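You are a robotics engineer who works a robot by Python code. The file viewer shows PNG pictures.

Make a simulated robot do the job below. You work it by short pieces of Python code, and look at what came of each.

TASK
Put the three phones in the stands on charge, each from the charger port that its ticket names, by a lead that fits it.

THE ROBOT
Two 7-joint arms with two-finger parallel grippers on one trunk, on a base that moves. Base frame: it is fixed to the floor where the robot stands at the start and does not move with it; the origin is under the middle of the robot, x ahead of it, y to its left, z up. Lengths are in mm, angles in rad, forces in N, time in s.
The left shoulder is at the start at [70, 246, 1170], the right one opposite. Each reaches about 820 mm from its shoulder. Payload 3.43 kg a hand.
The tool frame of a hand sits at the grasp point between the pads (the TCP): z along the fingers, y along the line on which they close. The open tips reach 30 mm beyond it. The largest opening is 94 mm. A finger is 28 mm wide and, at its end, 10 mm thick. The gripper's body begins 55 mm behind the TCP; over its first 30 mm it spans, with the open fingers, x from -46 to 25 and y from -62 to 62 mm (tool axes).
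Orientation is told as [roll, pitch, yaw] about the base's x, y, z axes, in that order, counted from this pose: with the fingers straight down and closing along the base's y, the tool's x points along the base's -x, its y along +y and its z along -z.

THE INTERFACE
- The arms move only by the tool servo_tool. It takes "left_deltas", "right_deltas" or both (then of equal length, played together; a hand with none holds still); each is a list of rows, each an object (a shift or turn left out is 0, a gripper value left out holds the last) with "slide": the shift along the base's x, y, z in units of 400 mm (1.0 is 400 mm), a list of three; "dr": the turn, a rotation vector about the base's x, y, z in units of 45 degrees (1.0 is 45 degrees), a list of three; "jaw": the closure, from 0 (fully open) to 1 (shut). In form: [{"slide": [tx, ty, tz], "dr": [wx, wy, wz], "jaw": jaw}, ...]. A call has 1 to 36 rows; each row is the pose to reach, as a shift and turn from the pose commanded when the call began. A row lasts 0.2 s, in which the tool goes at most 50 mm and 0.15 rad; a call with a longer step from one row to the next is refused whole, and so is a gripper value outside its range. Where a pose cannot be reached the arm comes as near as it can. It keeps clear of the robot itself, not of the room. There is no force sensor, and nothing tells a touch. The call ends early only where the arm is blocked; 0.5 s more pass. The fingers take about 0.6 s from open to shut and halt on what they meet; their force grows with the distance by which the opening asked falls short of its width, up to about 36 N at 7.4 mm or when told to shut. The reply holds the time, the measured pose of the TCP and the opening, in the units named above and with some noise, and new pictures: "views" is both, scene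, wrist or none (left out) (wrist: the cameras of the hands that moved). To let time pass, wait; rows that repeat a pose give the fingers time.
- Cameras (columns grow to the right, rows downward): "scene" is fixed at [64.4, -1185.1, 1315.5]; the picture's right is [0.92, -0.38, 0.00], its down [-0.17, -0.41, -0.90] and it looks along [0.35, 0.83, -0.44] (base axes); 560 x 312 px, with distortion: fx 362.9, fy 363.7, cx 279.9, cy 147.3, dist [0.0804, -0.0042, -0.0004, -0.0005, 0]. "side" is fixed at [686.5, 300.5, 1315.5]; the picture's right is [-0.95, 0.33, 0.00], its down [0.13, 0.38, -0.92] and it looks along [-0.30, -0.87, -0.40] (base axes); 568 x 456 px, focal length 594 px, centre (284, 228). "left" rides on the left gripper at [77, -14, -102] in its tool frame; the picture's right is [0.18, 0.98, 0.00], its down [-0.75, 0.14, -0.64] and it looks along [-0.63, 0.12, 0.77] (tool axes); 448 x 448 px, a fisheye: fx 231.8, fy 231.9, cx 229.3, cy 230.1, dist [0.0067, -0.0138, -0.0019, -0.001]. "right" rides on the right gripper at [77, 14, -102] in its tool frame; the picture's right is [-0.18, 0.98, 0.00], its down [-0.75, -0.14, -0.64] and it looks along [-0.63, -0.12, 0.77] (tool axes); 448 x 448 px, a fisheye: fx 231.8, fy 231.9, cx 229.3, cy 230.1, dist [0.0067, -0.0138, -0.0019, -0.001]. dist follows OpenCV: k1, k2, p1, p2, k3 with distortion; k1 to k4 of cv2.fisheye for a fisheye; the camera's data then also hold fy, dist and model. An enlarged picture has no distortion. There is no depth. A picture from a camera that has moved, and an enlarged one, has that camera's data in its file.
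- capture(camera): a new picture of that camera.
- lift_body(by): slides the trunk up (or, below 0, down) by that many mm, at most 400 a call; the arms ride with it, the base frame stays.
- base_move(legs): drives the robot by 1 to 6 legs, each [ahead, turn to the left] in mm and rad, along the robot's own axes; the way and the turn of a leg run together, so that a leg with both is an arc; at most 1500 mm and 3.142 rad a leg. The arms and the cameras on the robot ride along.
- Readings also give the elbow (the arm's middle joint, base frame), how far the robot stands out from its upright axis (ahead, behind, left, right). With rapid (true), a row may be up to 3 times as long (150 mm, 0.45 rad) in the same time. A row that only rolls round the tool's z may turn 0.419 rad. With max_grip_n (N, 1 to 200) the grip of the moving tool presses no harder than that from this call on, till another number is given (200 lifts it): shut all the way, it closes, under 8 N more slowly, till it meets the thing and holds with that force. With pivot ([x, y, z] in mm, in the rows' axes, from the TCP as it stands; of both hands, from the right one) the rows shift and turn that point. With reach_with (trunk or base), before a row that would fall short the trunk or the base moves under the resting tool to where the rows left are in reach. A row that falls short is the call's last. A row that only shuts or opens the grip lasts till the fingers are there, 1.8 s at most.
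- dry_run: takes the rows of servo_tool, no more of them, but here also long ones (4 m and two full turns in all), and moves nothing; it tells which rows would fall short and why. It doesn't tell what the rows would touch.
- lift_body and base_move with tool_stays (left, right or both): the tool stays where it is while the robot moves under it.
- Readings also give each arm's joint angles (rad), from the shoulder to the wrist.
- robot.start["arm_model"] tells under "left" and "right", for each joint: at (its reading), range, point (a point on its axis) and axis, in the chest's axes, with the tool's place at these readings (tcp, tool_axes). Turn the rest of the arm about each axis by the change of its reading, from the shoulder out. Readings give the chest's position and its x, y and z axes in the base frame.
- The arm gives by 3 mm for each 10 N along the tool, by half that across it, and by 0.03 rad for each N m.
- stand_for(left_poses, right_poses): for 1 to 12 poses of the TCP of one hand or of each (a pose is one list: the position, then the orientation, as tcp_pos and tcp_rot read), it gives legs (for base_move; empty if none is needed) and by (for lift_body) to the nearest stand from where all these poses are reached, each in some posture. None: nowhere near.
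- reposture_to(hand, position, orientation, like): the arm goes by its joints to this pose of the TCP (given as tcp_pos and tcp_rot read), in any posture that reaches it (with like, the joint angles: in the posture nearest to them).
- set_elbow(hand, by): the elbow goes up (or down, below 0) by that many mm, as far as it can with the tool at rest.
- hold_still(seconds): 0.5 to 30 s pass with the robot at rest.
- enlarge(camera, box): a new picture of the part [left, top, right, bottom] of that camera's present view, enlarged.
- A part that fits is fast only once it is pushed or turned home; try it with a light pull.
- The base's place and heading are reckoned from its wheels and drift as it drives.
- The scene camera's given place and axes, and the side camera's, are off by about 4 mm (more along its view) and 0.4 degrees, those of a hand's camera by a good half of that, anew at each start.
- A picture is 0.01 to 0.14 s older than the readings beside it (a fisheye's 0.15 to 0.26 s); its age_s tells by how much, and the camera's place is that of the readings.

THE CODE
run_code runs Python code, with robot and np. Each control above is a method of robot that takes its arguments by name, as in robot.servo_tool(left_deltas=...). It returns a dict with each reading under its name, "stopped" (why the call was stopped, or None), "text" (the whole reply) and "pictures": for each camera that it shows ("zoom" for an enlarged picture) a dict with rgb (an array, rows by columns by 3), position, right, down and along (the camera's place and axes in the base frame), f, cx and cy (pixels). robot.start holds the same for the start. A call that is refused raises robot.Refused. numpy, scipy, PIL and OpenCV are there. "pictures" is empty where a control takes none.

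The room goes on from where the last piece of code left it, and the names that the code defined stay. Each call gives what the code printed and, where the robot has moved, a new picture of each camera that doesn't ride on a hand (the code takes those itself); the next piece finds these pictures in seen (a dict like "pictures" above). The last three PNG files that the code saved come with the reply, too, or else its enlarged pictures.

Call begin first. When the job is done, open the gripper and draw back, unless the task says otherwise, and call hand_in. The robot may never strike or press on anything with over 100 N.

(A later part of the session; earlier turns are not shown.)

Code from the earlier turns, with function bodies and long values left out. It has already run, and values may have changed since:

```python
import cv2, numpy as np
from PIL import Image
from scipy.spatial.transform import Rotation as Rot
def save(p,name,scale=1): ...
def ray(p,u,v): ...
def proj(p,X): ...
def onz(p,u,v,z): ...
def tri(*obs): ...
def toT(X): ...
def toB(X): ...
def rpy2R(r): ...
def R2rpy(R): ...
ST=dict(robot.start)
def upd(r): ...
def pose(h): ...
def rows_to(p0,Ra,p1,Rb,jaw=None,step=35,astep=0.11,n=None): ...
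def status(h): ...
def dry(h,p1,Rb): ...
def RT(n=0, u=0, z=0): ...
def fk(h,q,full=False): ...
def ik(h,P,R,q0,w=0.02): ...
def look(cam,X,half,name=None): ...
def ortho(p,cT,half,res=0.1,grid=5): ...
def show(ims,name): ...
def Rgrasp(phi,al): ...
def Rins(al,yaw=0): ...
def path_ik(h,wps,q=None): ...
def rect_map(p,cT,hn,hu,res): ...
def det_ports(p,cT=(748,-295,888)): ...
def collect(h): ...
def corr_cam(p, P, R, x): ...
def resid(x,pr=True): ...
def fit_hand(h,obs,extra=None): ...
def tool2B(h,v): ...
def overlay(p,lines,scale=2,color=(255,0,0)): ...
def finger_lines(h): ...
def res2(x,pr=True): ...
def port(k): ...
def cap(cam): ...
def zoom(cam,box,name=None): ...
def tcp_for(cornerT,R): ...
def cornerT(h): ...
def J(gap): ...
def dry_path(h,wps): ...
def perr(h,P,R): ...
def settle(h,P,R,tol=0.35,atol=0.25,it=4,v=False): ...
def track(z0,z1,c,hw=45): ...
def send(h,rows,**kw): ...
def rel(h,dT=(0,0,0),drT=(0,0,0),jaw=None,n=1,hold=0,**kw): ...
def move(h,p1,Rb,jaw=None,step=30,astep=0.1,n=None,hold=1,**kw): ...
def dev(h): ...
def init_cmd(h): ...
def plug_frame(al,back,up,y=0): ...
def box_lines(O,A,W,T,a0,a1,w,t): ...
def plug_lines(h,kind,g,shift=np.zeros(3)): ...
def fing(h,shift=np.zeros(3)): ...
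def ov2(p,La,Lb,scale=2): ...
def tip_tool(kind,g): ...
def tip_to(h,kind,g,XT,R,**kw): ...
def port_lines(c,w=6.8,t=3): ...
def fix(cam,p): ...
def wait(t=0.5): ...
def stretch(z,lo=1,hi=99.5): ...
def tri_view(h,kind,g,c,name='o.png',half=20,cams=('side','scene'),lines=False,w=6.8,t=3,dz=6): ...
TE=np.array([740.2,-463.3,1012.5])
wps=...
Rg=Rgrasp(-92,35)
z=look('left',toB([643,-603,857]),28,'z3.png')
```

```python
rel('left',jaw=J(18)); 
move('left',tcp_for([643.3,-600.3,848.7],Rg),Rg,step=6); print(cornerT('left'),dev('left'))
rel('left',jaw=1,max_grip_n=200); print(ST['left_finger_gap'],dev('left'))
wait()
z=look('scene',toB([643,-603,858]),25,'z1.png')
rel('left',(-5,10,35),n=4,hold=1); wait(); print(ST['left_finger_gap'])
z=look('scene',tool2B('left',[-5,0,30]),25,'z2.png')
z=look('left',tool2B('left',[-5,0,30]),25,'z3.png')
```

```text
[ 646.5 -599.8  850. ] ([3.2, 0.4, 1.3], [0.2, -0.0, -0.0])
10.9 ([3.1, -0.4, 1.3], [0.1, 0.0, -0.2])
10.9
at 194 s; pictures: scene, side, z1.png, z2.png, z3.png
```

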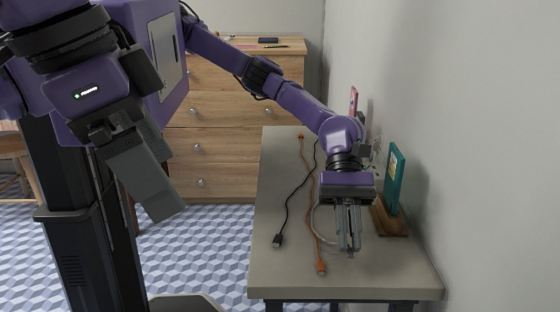

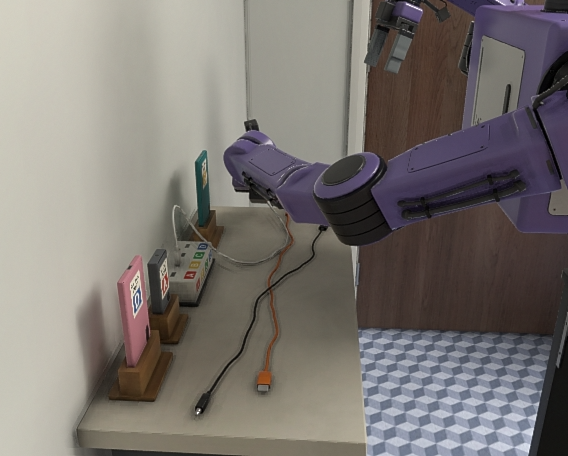

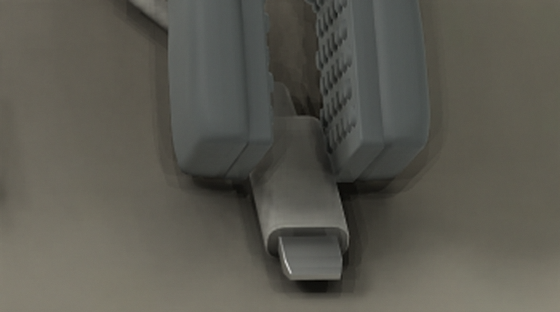

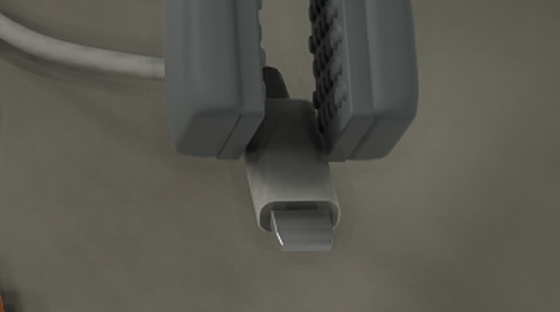

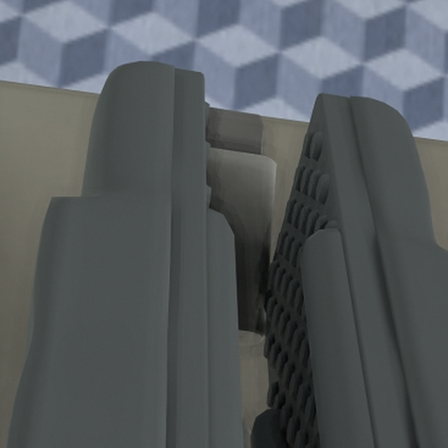

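```python
Ri=Rins(35)
Rm=Rot.from_rotvec(Rot.from_matrix(Ri@Rg.T).as_rotvec()*0.45).as_matrix()@Rg
move('left',toB([610,-540,980]),Rg,step=20)
move('left',toB([610,-500,1040]),Rm,step=20,astep=0.07)
z=look('scene',toB([680,-430,980]),170,'z1.png')
move('left',toB([660,-465,1075]),Ri,step=20,astep=0.07); wait()
status('left')
z=look('scene',toB([680,-430,980]),170,'z2.png')
z=look('side',toB([680,-430,980]),150,'z3.png')
```

```text
left T [ 660.1 -464.4 1075.1] rpyT [  0.4 -35.2  -0.4] gap 10.9 elbowT [ 468.1 -147.9 1308.8] q [2.09, -0.26, 1.23, 1.34, 1.13, 1.46, -1.96]
at 203 s; pictures: scene, side, z1.png, z2.png, z3.png
```

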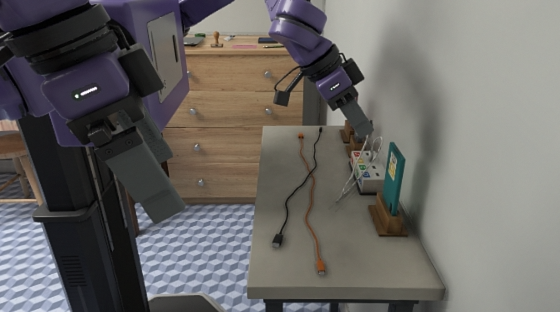

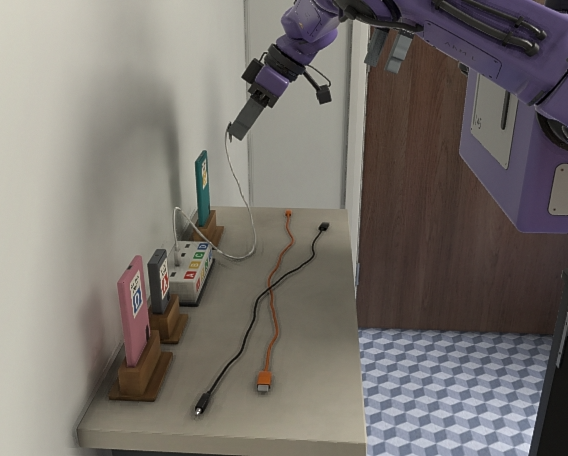

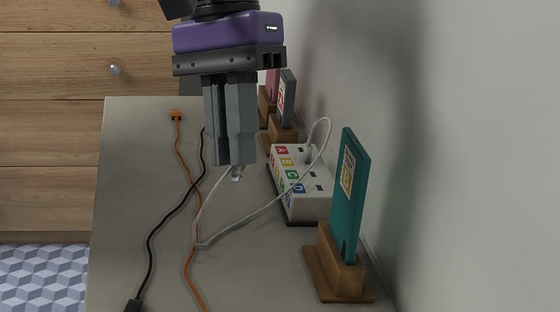

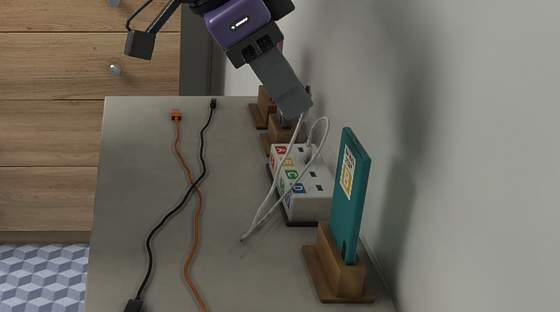

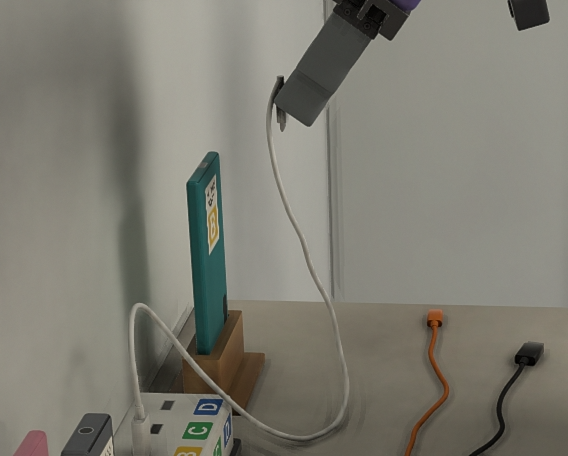

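```python
G=(35,14,3.5,0)
tip_to('left','C',G,TE+[-25,0,22],Ri,step=12)
tip_to('left','C',G,TE+[-1.5,0,14],Ri,step=8)
Z=tri_view('left','C',G,TE,'o1.png',half=26,dz=18,w=4.85,t=1.85)
Z=tri_view('left','C',G,TE,'o2.png',half=26,dz=18,lines=True,w=4.85,t=1.85)
```

```text
tip read [ 717.  -462.9 1034.1] dev ([1.8, 0.3, -0.4], [0.2, -0.0, -0.1]) gap 10.9
tip read [ 740.6 -464.2 1027.3] dev ([1.9, -1.0, 0.8], [0.2, -0.0, -0.1]) gap 10.9
at 207 s; pictures: scene, side, o1.png, o2.png
```

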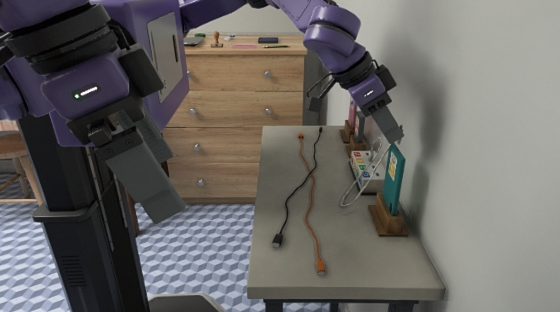

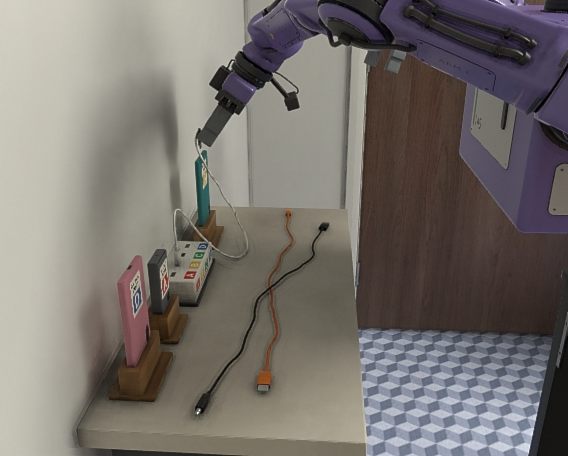

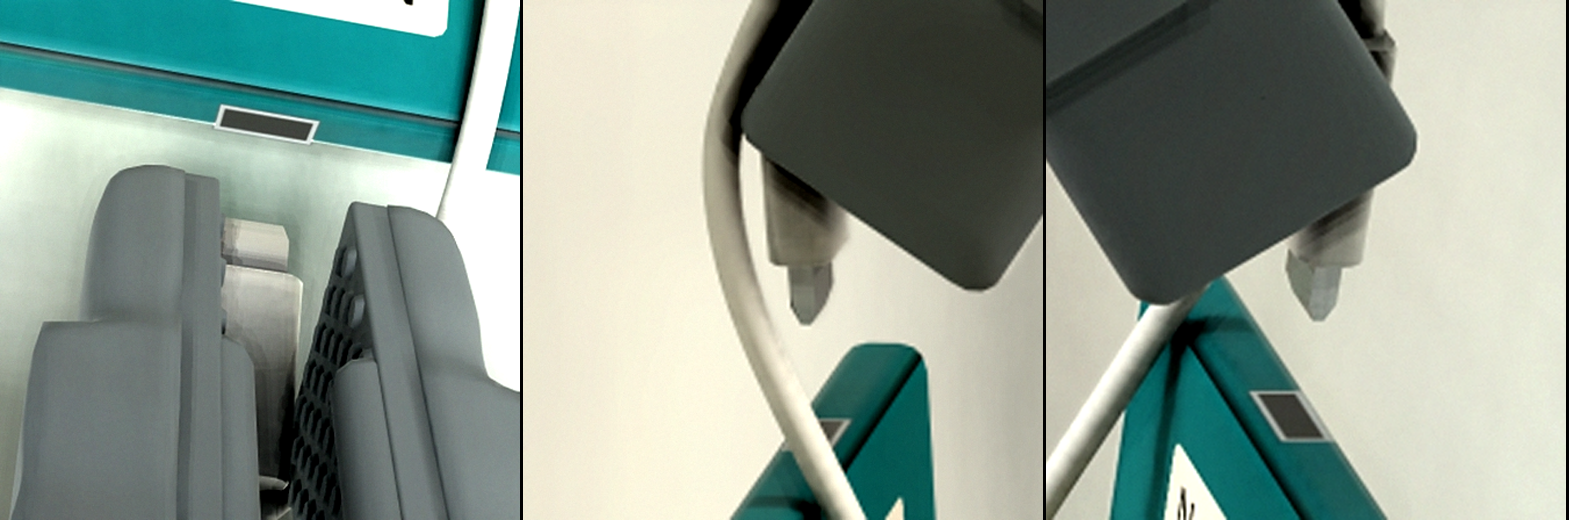

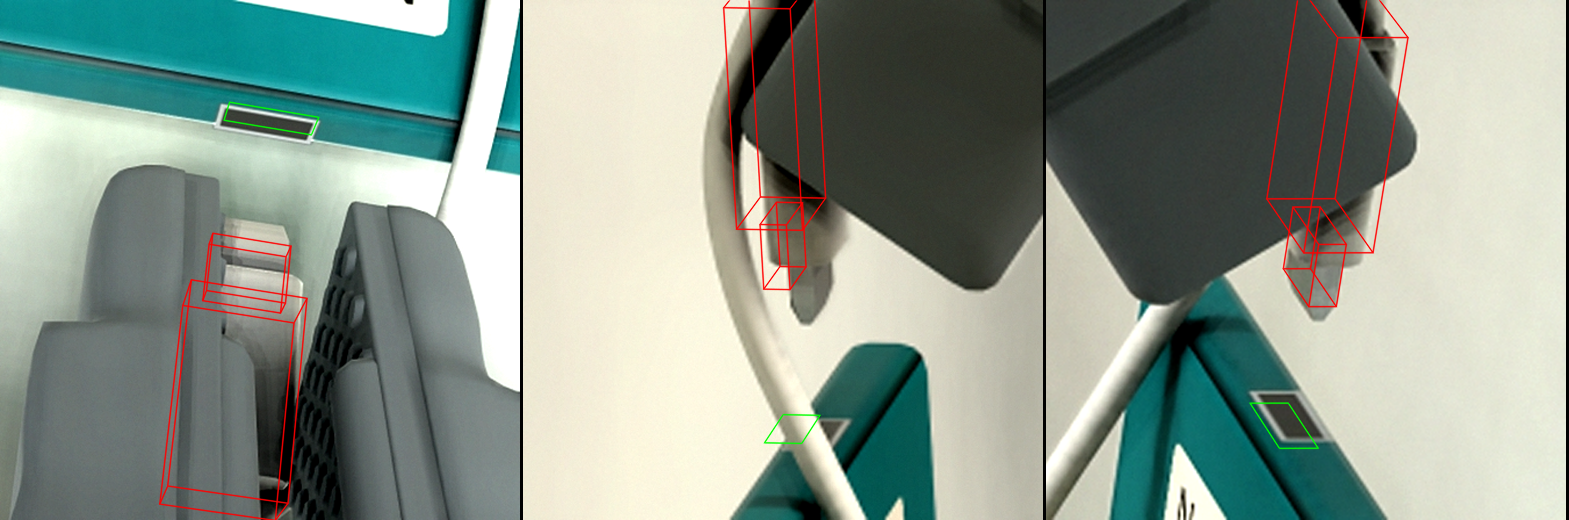

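```python
G=(35,16.2,3.9,0)
tip_to('left','C',G,TE+[-1.5,0,6],Ri,step=4)
tip_to('left','C',G,TE+[-1.5,0,2.3],Ri,step=4)
Z=tri_view('left','C',G,TE,'o1.png',half=16,dz=4,w=4.85,t=1.85)
Z=tri_view('left','C',G,TE,'o2.png',half=16,dz=4,lines=True,w=4.85,t=1.85)
```

```text
tip read [ 741.2 -463.9 1018.5] dev ([2.5, -0.7, -0.0], [0.3, -0.1, -0.1]) gap 10.9
tip read [ 740.4 -464.4 1014.3] dev ([1.6, -1.3, -0.5], [0.3, -0.1, -0.1]) gap 10.9
at 210 s; pictures: scene, side, o1.png, o2.png
```

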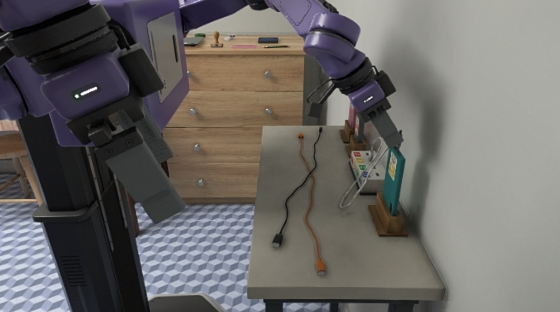

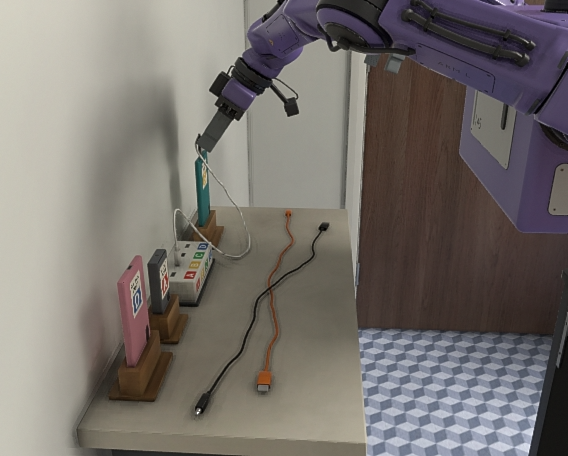

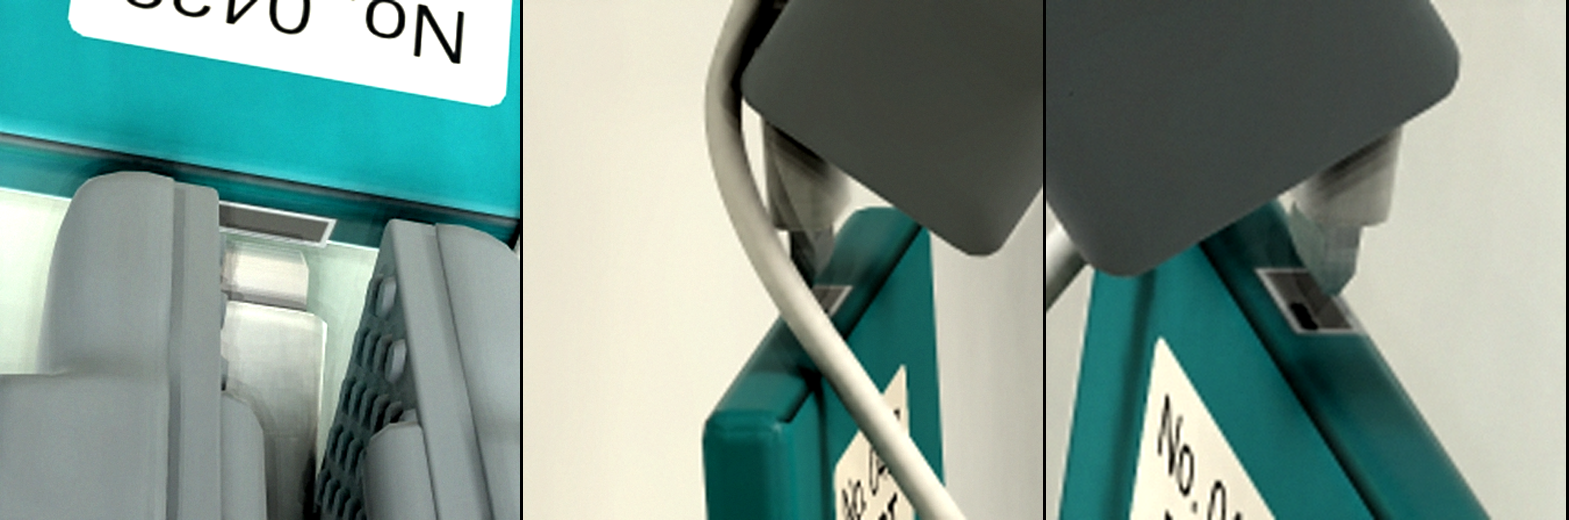

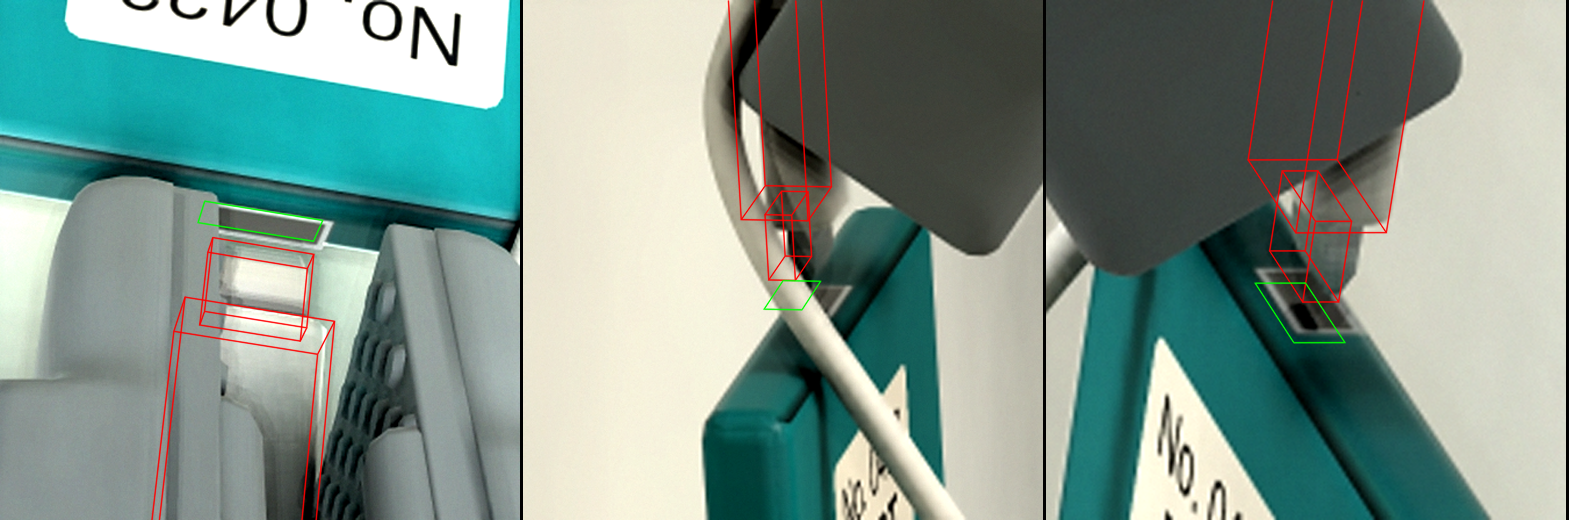

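```python
off=np.array([-1.5,0.3,0])
for dz in (0,-2.5,-5):
    tip_to('left','C',G,TE+off+[0,0,dz],Ri,n=2)
Z=tri_view('left','C',G,TE,'o1.png',half=16,dz=4)
```

```text
tip read [ 739.7 -463.  1013.7] dev ([1.0, -0.0, 1.2], [0.2, -0.1, -0.2]) gap 10.9
tip read [ 739.9 -463.  1010.4] dev ([1.0, -0.1, 0.3], [0.2, -0.3, -0.1]) gap 10.9
tip read [ 739.4 -464.7 1010.1] dev ([0.3, -1.8, 2.4], [0.1, -0.5, -0.1]) gap 10.9
at 213 s; pictures: scene, side, o1.png
```

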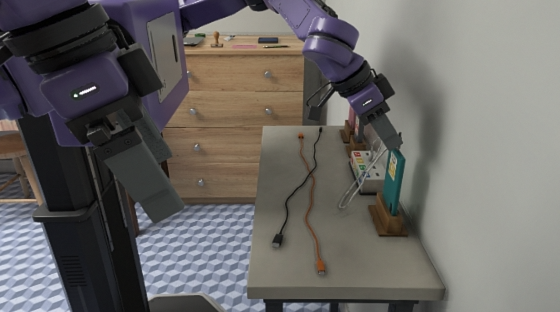

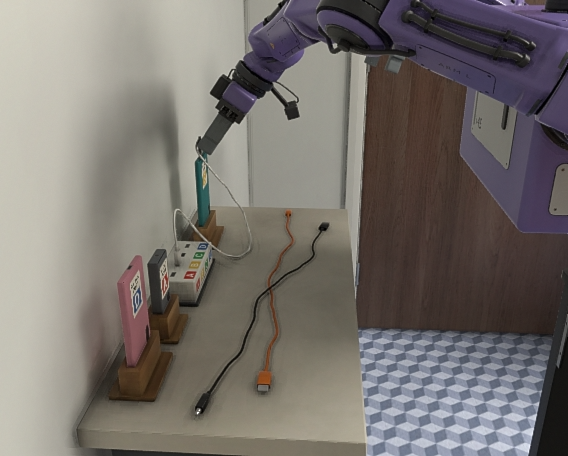

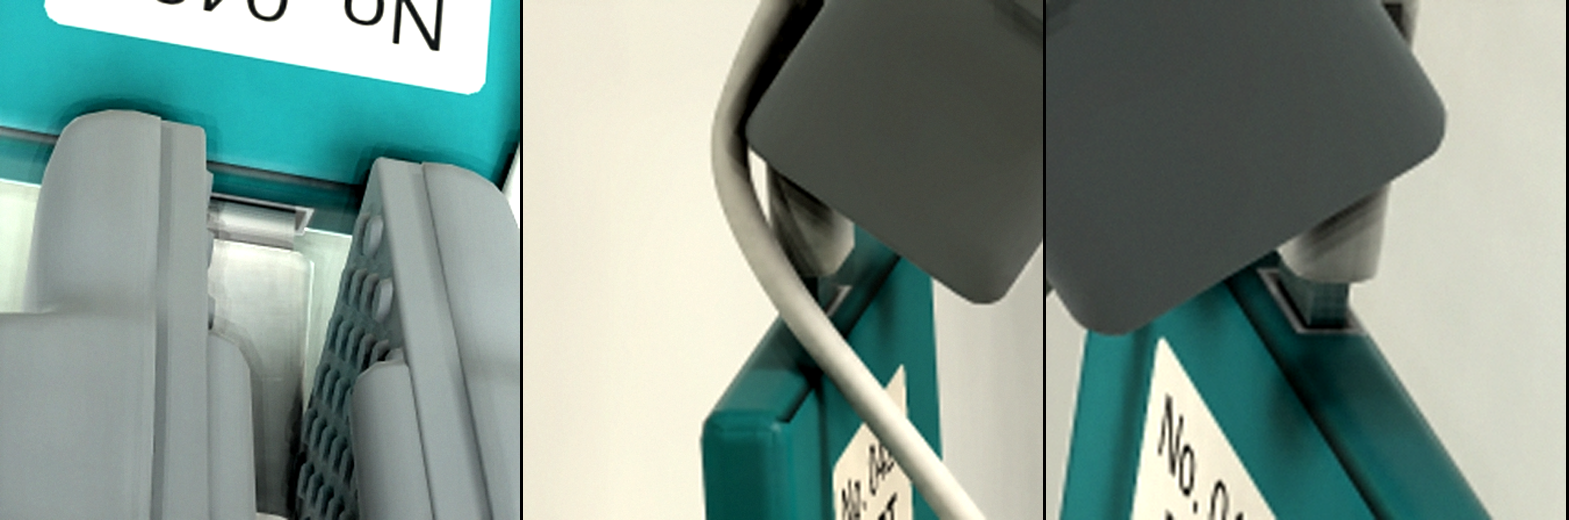

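```python
for dz in (-7,-9,-11):
    tip_to('left','C',G,TE+off+[0,0,dz],Ri,n=2)
Z=tri_view('left','C',G,TE,'o1.png',half=16,dz=4)
```

```text
tip read [ 737.7 -463.3 1010.1] dev ([-1.4, -0.2, 4.4], [0.1, -0.6, -0.2]) gap 10.9
tip read [ 739.5 -462.7 1008.2] dev ([0.2, 0.3, 4.4], [0.1, -0.9, -0.1]) gap 10.9
tip read [ 739.  -463.3 1005.6] dev ([-0.3, -0.4, 3.8], [0.2, -0.9, -0.1]) gap 10.9
at 215 s; pictures: scene, side, o1.png
```

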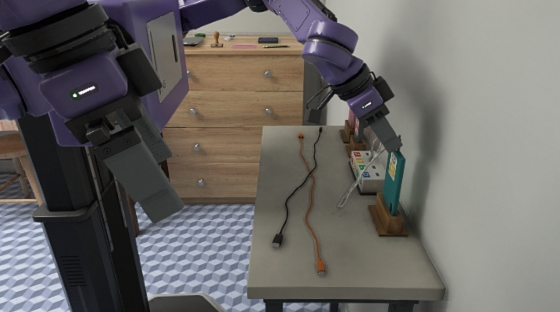

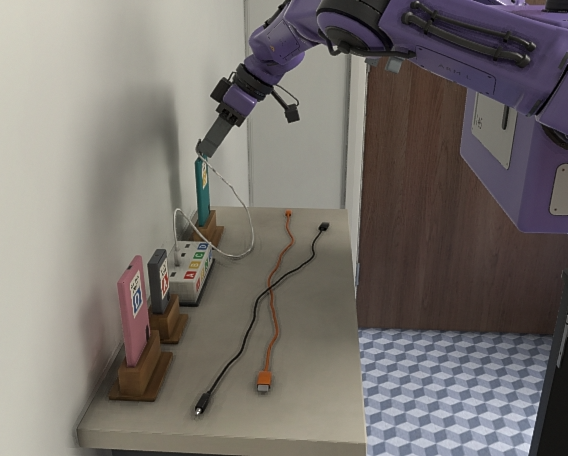

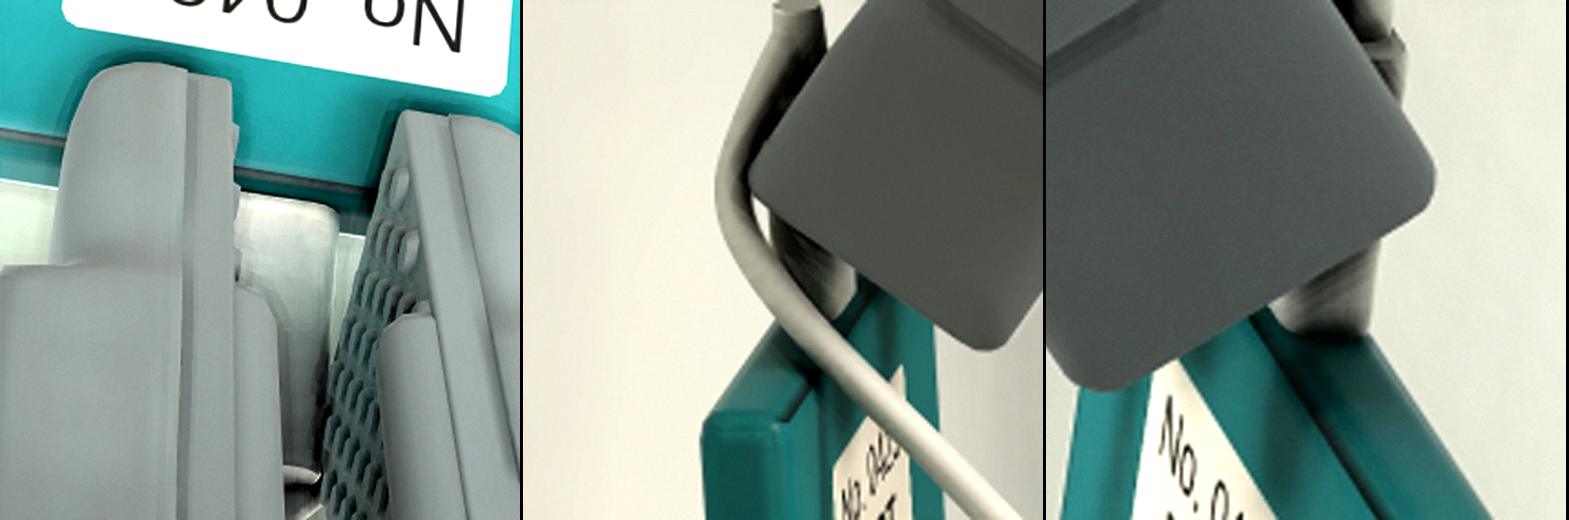

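```python
tip_to('left','C',G,TE+off+[0,0,-13],Ri,n=2)
tip_to('left','C',G,TE+off+[0,0,-7],Ri,n=3)
tip_to('left','C',G,TE+off+[0,0,-4.5],Ri,n=2)
Z=tri_view('left','C',G,TE,'o1.png',half=16,dz=4)
tip_to('left','C',G,TE+off+[0,0,-9],Ri,n=2)
tip_to('left','C',G,TE+off+[0,0,-7],Ri,n=1)
rel('left',jaw=J(18)); print(ST['left_finger_gap'])
rel('left',(-12,0,16),n=4)
rel('left',(-40,0,35),n=4,hold=1); wait()
z=look('scene',toB([700,-430,960]),140,'z2.png')
z=look('side',toB([700,-400,960]),130,'z3.png')
```

```text
tip read [ 738.9 -463.4 1005.5] dev ([-0.4, -0.4, 5.7], [0.1, -0.9, -0.2]) gap 10.9
tip read [ 739.9 -463.8 1005.3] dev ([1.2, -1.0, -0.2], [0.3, -0.1, -0.1]) gap 10.9
tip read [ 739.8 -463.7 1006.5] dev ([1.2, -0.8, -1.4], [0.2, 0.1, -0.2]) gap 10.9
tip read [ 739.6 -463.9 1004.5] dev ([0.7, -1.0, 0.9], [0.2, -0.3, -0.1]) gap 10.9
tip read [ 739.5 -463.9 1004.5] dev ([0.7, -1.0, -1.0], [0.2, -0.1, -0.1]) gap 10.9
17.8
at 224 s; pictures: scene, side, o1.png, z2.png, z3.png
```

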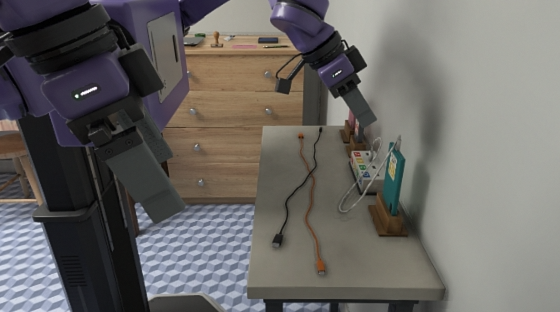

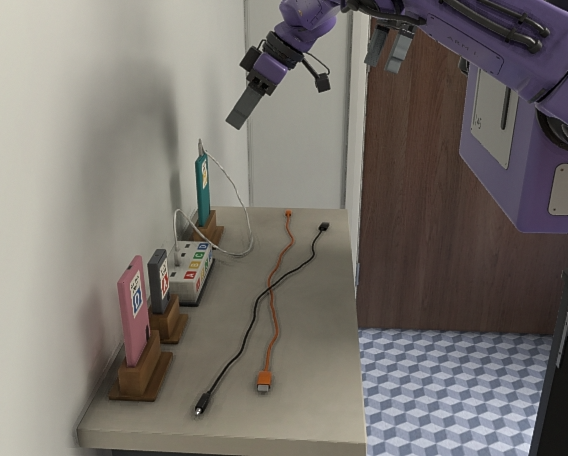

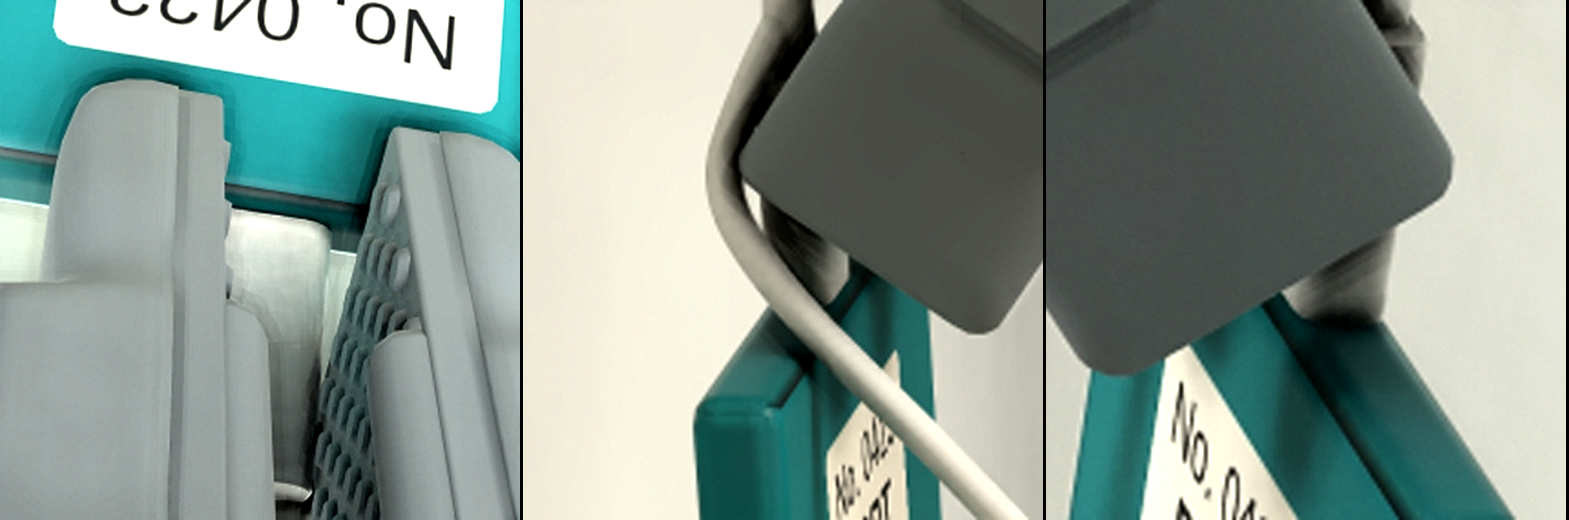

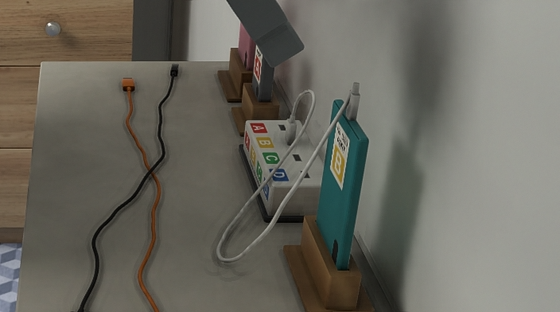

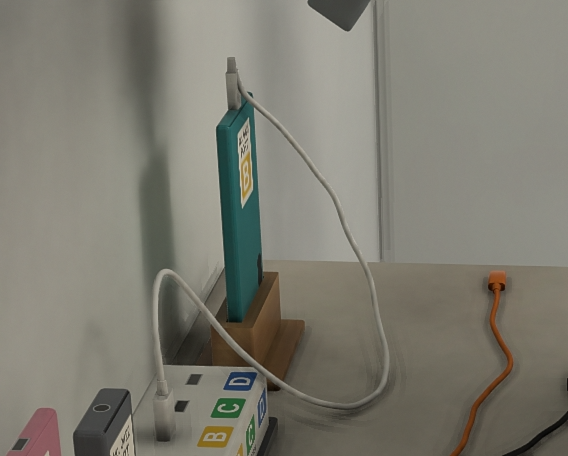

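```python
Rg=Rgrasp(-105,35)
wps=[('a',toB([560,-450,1080]),Rins(25)),('b',toB([530,-480,1000]),Rgrasp(-100,50)),('c',tcp_for([521,-519,900],Rg),Rg),('d',tcp_for([521,-519,850],Rg),Rg),('e',toB([530,-300,980]),Rins(35)),('f',toB([720,-243,930]),Rins(35))]
path_ik('left',wps); dry_path('left',[(P,R) for n,P,R in wps])
for n,P,R in wps[:3]:
    move('left',P,R,jaw=J(30)); status('left')
move('left',tcp_for([520,-519,868],Rg),Rg,step=12); wait(); print(cornerT('left'),dev('left'))
z=look('left',toB([520,-526,858]),32,'z1.png')
show([ortho(stretch(z),np.array([520,-526,858]),26,0.1)],'o.png')
z=look('scene',toB([520,-526,860]),35,'z2.png')
```

```text
left a err 0.0 [2.15, -0.17, 1.35, 1.61, 1.25, 1.57, -1.88] elbow [ 466.4 -124.5 1333.4] wrist [ 479.7 -450.1 1252.2]
left b err 0.0 [1.42, 0.17, 1.6, 1.74, 1.3, 1.07, -0.54] elbow [ 514.6  -26.  1141.5] wrist [ 551.2 -359.8 1145.6]
left c err 0.0 [1.11, 0.17, 1.62, 1.61, 1.43, 0.82, -0.88] elbow [ 488.1  -27.3 1055.9] wrist [ 565.4 -353.5 1037.1]
left d err 0.0 [1.02, 0.15, 1.59, 1.52, 1.45, 0.78, -0.99] elbow [ 475.9  -33.1 1032.9] wrist [ 565.4 -353.5  987.1]
left e err 0.0 [2.16, 0.13, 1.07, 2.27, 0.8, 1.42, -1.35] elbow [ 476.6  -35.  1334.1] wrist [ 421.  -300.1 1135.6]
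left f err 0.0 [1.96, 0.28, 0.86, 1.78, 0.83, 1.05, -1.69] elbow [ 497.5   10.4 1274.3] wrist [ 611.  -243.1 1085.6]
every row is in reach
left T [ 560.5 -451.  1079.6] rpyT [ -0.1 -25.2  -0.3] gap 30.0 elbowT [ 467.6 -122.8 1334.5] q [2.15, -0.17, 1.35, 1.61, 1.24, 1.57, -1.87]
left T [ 530.3 -479.3 1000.7] rpyT [ 0.1 39.8 80. ] gap 30.0 elbowT [ 518.2  -26.1 1146.6] q [1.43, 0.18, 1.59, 1.74, 1.31, 1.07, -0.54]
left T [ 526.4 -502.8  927.3] rpyT [-0.  55.  74.9] gap 30.0 elbowT [ 486.7  -25.8 1058.6] q [1.12, 0.17, 1.61, 1.61, 1.45, 0.82, -0.89]
[ 521.  -519.1  869.3] ([1.0, -0.1, 1.3], [-0.0, 0.0, -0.1])
at 232 s; pictures: scene, side, z1.png, o.png, z2.png
```

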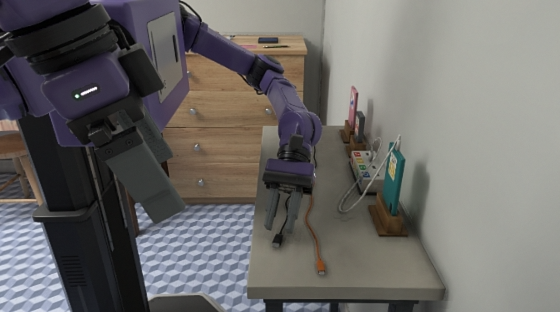

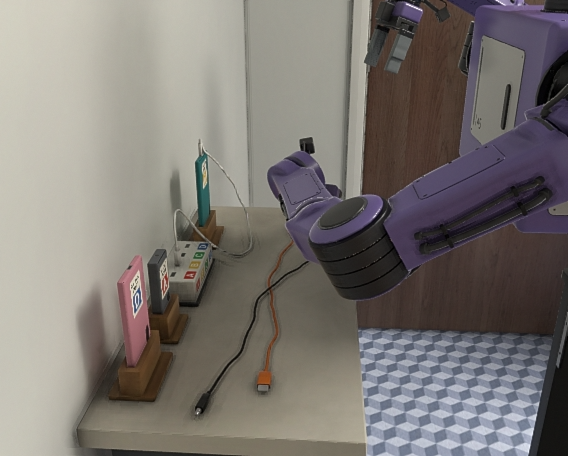

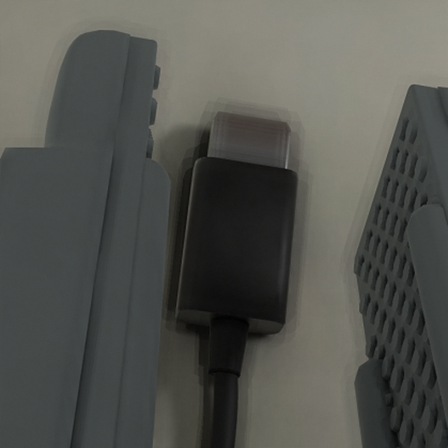

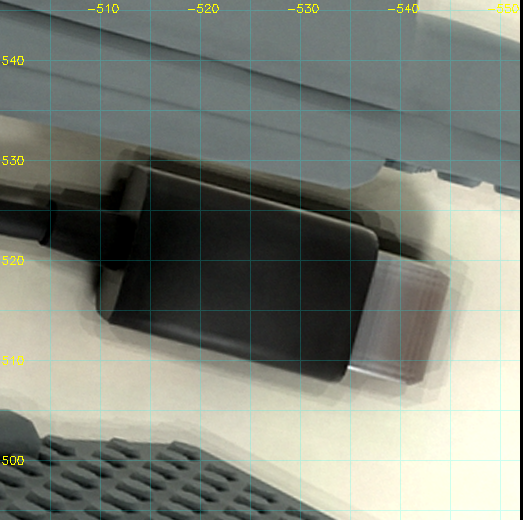

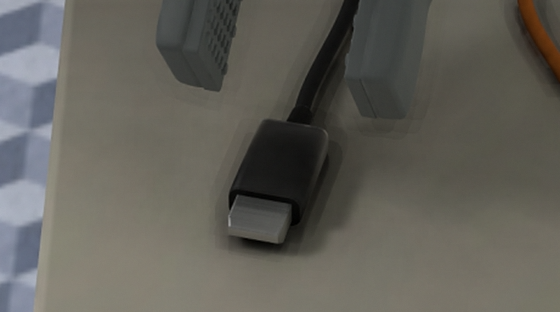

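```python
for z in (857,853,850.3):
    move('left',tcp_for([519.2,-519.8,z],Rg),Rg,step=6,jaw=J(24)); print(cornerT('left'),dev('left'))
wait()
z=look('scene',toB([520,-526,858]),25,'z1.png')
rel('left',jaw=1,max_grip_n=200); print(ST['left_finger_gap'],dev('left'))
rel('left',(0,10,35),n=4,hold=1); wait(); print(ST['left_finger_gap'])
G=(35,17,4.3,0)
z=look('scene',tool2B('left',[-5,0,30]),25,'z2.png')
z=look('left',tool2B('left',[-5,0,30]),25); Image.fromarray(ov2(stretch(z),plug_lines('left','A',G),[],1.3)).save('z3.png')
```

```text
[ 520.4 -520.2  856.3] ([1.3, -0.4, -0.7], [-0.0, 0.0, -0.1])
[ 520.1 -520.6  851.7] ([0.9, -0.9, -1.3], [0.0, 0.1, -0.1])
[ 519.5 -521.   850.5] ([0.3, -1.2, 0.2], [0.1, -0.0, -0.2])
14.8 ([0.1, -0.9, 0.1], [-0.1, 0.1, -0.0])
14.8
at 237 s; pictures: scene, side, z1.png, z2.png, z3.png
```

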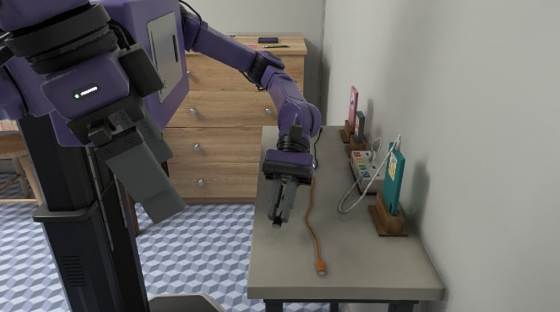

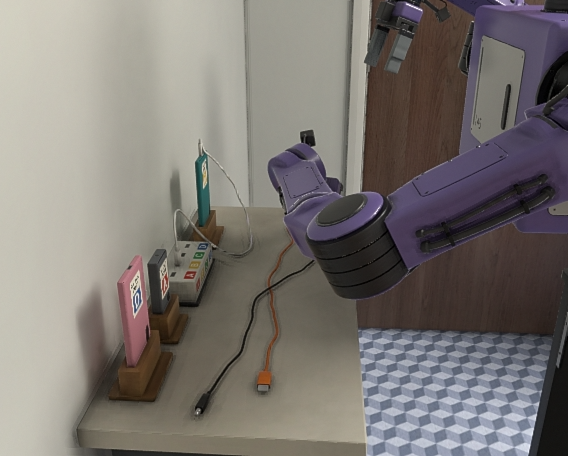

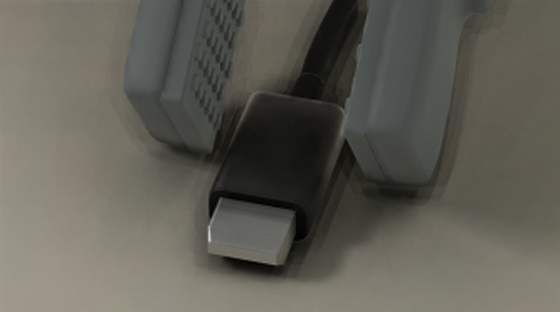

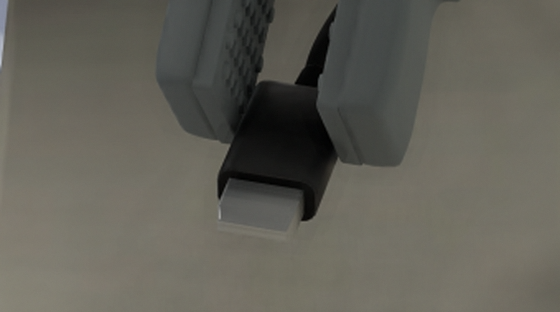

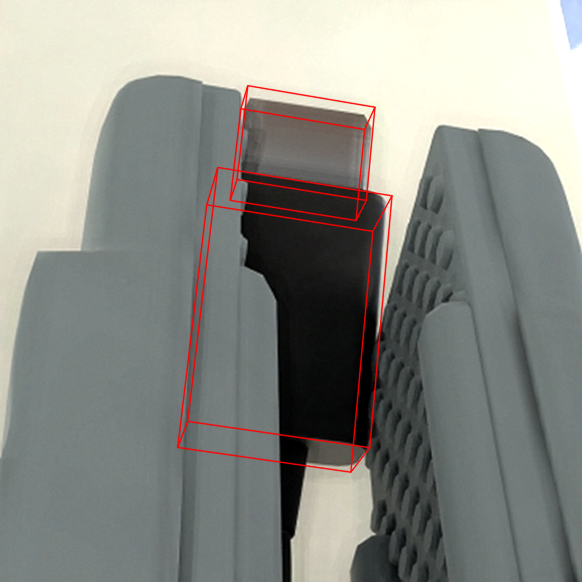

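```python
Ri=Rins(35)
Rm=Rot.from_rotvec(Rot.from_matrix(Ri@Rg.T).as_rotvec()*0.45).as_matrix()@Rg
move('left',toB([540,-440,990]),Rg,step=20)
move('left',toB([560,-390,1020]),Rm,step=20,astep=0.07)
z=look('scene',toB([620,-300,940]),190,'z1.png')
move('left',toB([600,-320,1020]),Ri,step=20,astep=0.07); wait()
status('left')
z=look('scene',toB([620,-300,940]),190,'z2.png')
z=look('side',toB([620,-250,940]),170,'z3.png')
```

```text
left T [ 600.  -320.2 1020.1] rpyT [  0.1 -35.4  -0.4] gap 14.8 elbowT [ 482.5  -20.7 1322.1] q [2.11, 0.19, 1.14, 2.05, 0.87, 1.43, -1.64]
at 247 s; pictures: scene, side, z1.png, z2.png, z3.png
```

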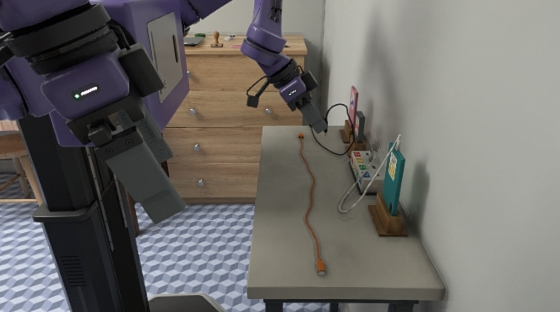

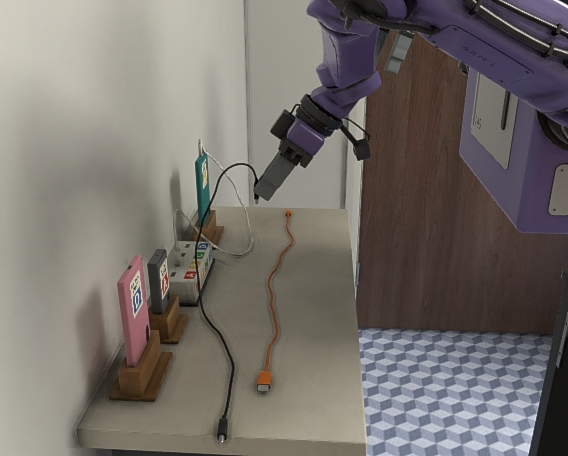

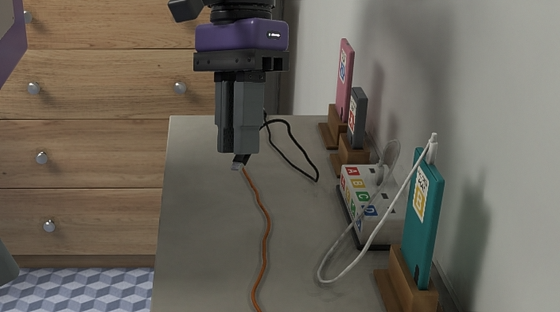

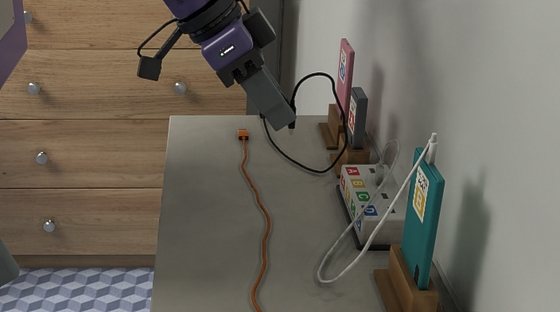

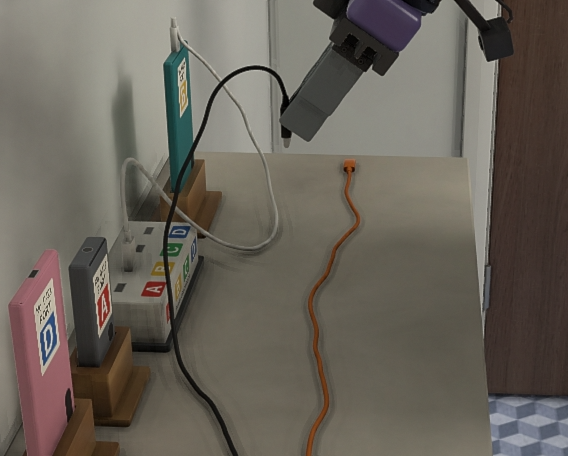

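```python
path_ik('left',[('a',toB([540,-560,1060]),Ri)])
move('left',toB([560,-420,1040]),Ri,step=15)
z=look('side',toB([620,-200,900]),230,'z1.png')
move('left',toB([520,-560,1060]),Ri,step=15); wait()
status('left')
z=look('scene',toB([620,-300,940]),190,'z2.png')
```

```text
left a err 35.2 [1.73, -0.37, 1.57, 1.45, 0.52, 1.88, -1.96] elbow [ 485.3 -179.8 1225.4] wrist [ 437.9 -512.1 1216.9]
!! ['left hand out of reach, approached as far as the arm can: row 8 (row 8: joint 2 at its end (1 is at the shoulder); short by 15.0 mm and 0.0 rad)']
left T [ 532.2 -518.5 1053.3] rpyT [  0.1 -35.4  -0.4] gap 14.8 elbowT [ 479.1 -187.3 1230.1] q [1.75, -0.4, 1.55, 1.45, 0.47, 2.04, -2.0]
at 254 s; pictures: scene, side, z1.png, z2.png
```

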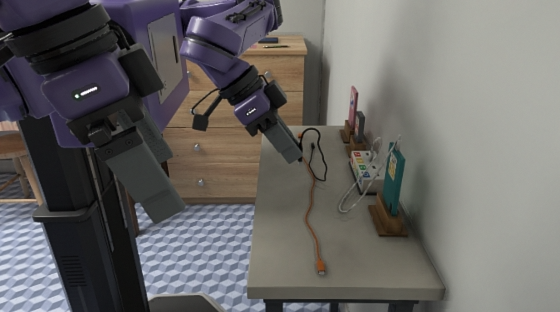

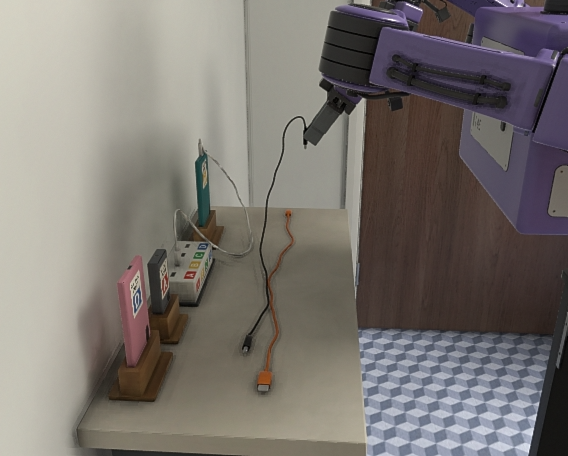

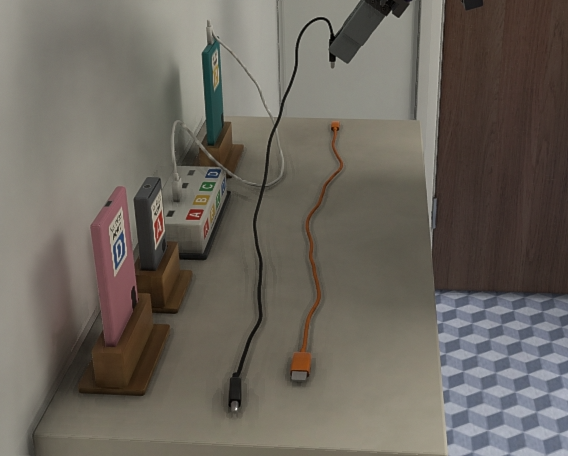

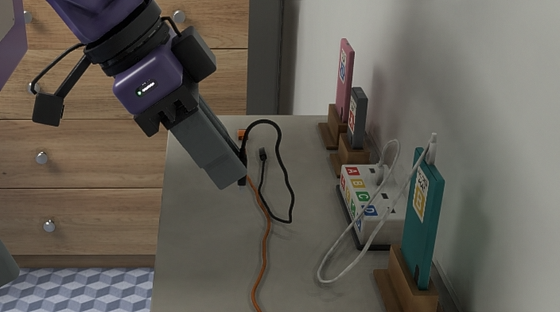

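```python
wps=[('a',toB([570,-480,1180]),Ri),('b',toB([580,-470,1270]),Ri)]
path_ik('left',wps); dry_path('left',[(P,R) for n,P,R in wps])
R2=Rins(45,-15)
wps=[('a',toB([570,-480,1180]),R2),('b',toB([580,-480,1270]),R2)]
path_ik('left',wps); dry_path('left',[(P,R) for n,P,R in wps])
```

```text
left a err 1.5 [1.98, -0.25, 1.71, 1.43, 0.61, 2.13, -2.25] elbow [ 478.4 -147.2 1295.3] wrist [ 461.  -480.1 1335.6]
left b err 0.0 [2.16, -0.24, 1.79, 1.25, 0.7, 2.2, -2.45] elbow [ 454.1 -146.1 1339.1] wrist [ 471.  -470.1 1425.6]
every row is in reach
left a err 0.0 [1.92, -0.13, 1.71, 1.66, 0.51, 1.95, -2.26] elbow [ 493.  -115.1 1284.1] wrist [ 440.2 -445.3 1314.4]
left b err 0.0 [2.07, -0.15, 1.83, 1.47, 0.61, 2.0, -2.45] elbow [ 472.5 -119.9 1324.4] wrist [ 450.2 -445.3 1404.4]
every row is in reach
at 258 s; pictures: scene, side
```

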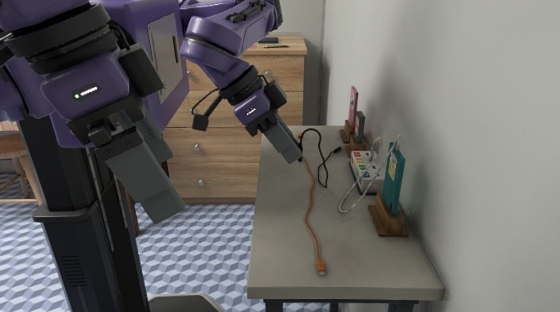

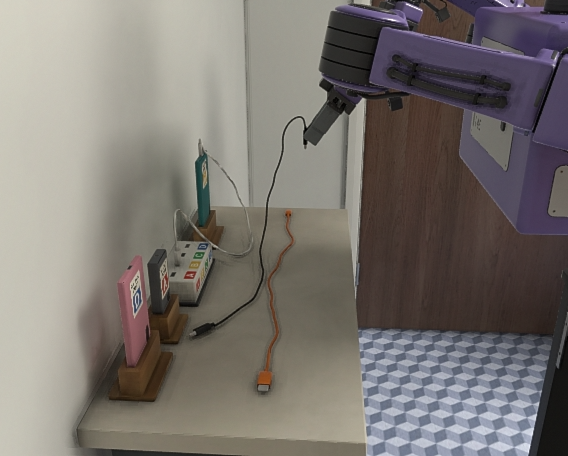

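```python
move('left',toB([540,-490,1150]),Rins(40,-8),step=15)
z=look('side',toB([620,-300,980]),260,'z1.png')
move('left',toB([560,-490,1260]),Rins(40,-8),step=15); wait(1.5)
status('left')
z=look('scene',toB([620,-380,980]),230,'z2.png')
```

```text
left T [ 558.3 -491.1 1259.5] rpyT [  0.2 -39.8  -8.2] gap 14.8 elbowT [ 462.3 -146.9 1328.8] q [2.11, -0.25, 1.82, 1.37, 0.63, 2.13, -2.43]
at 267 s; pictures: scene, side, z1.png, z2.png
```

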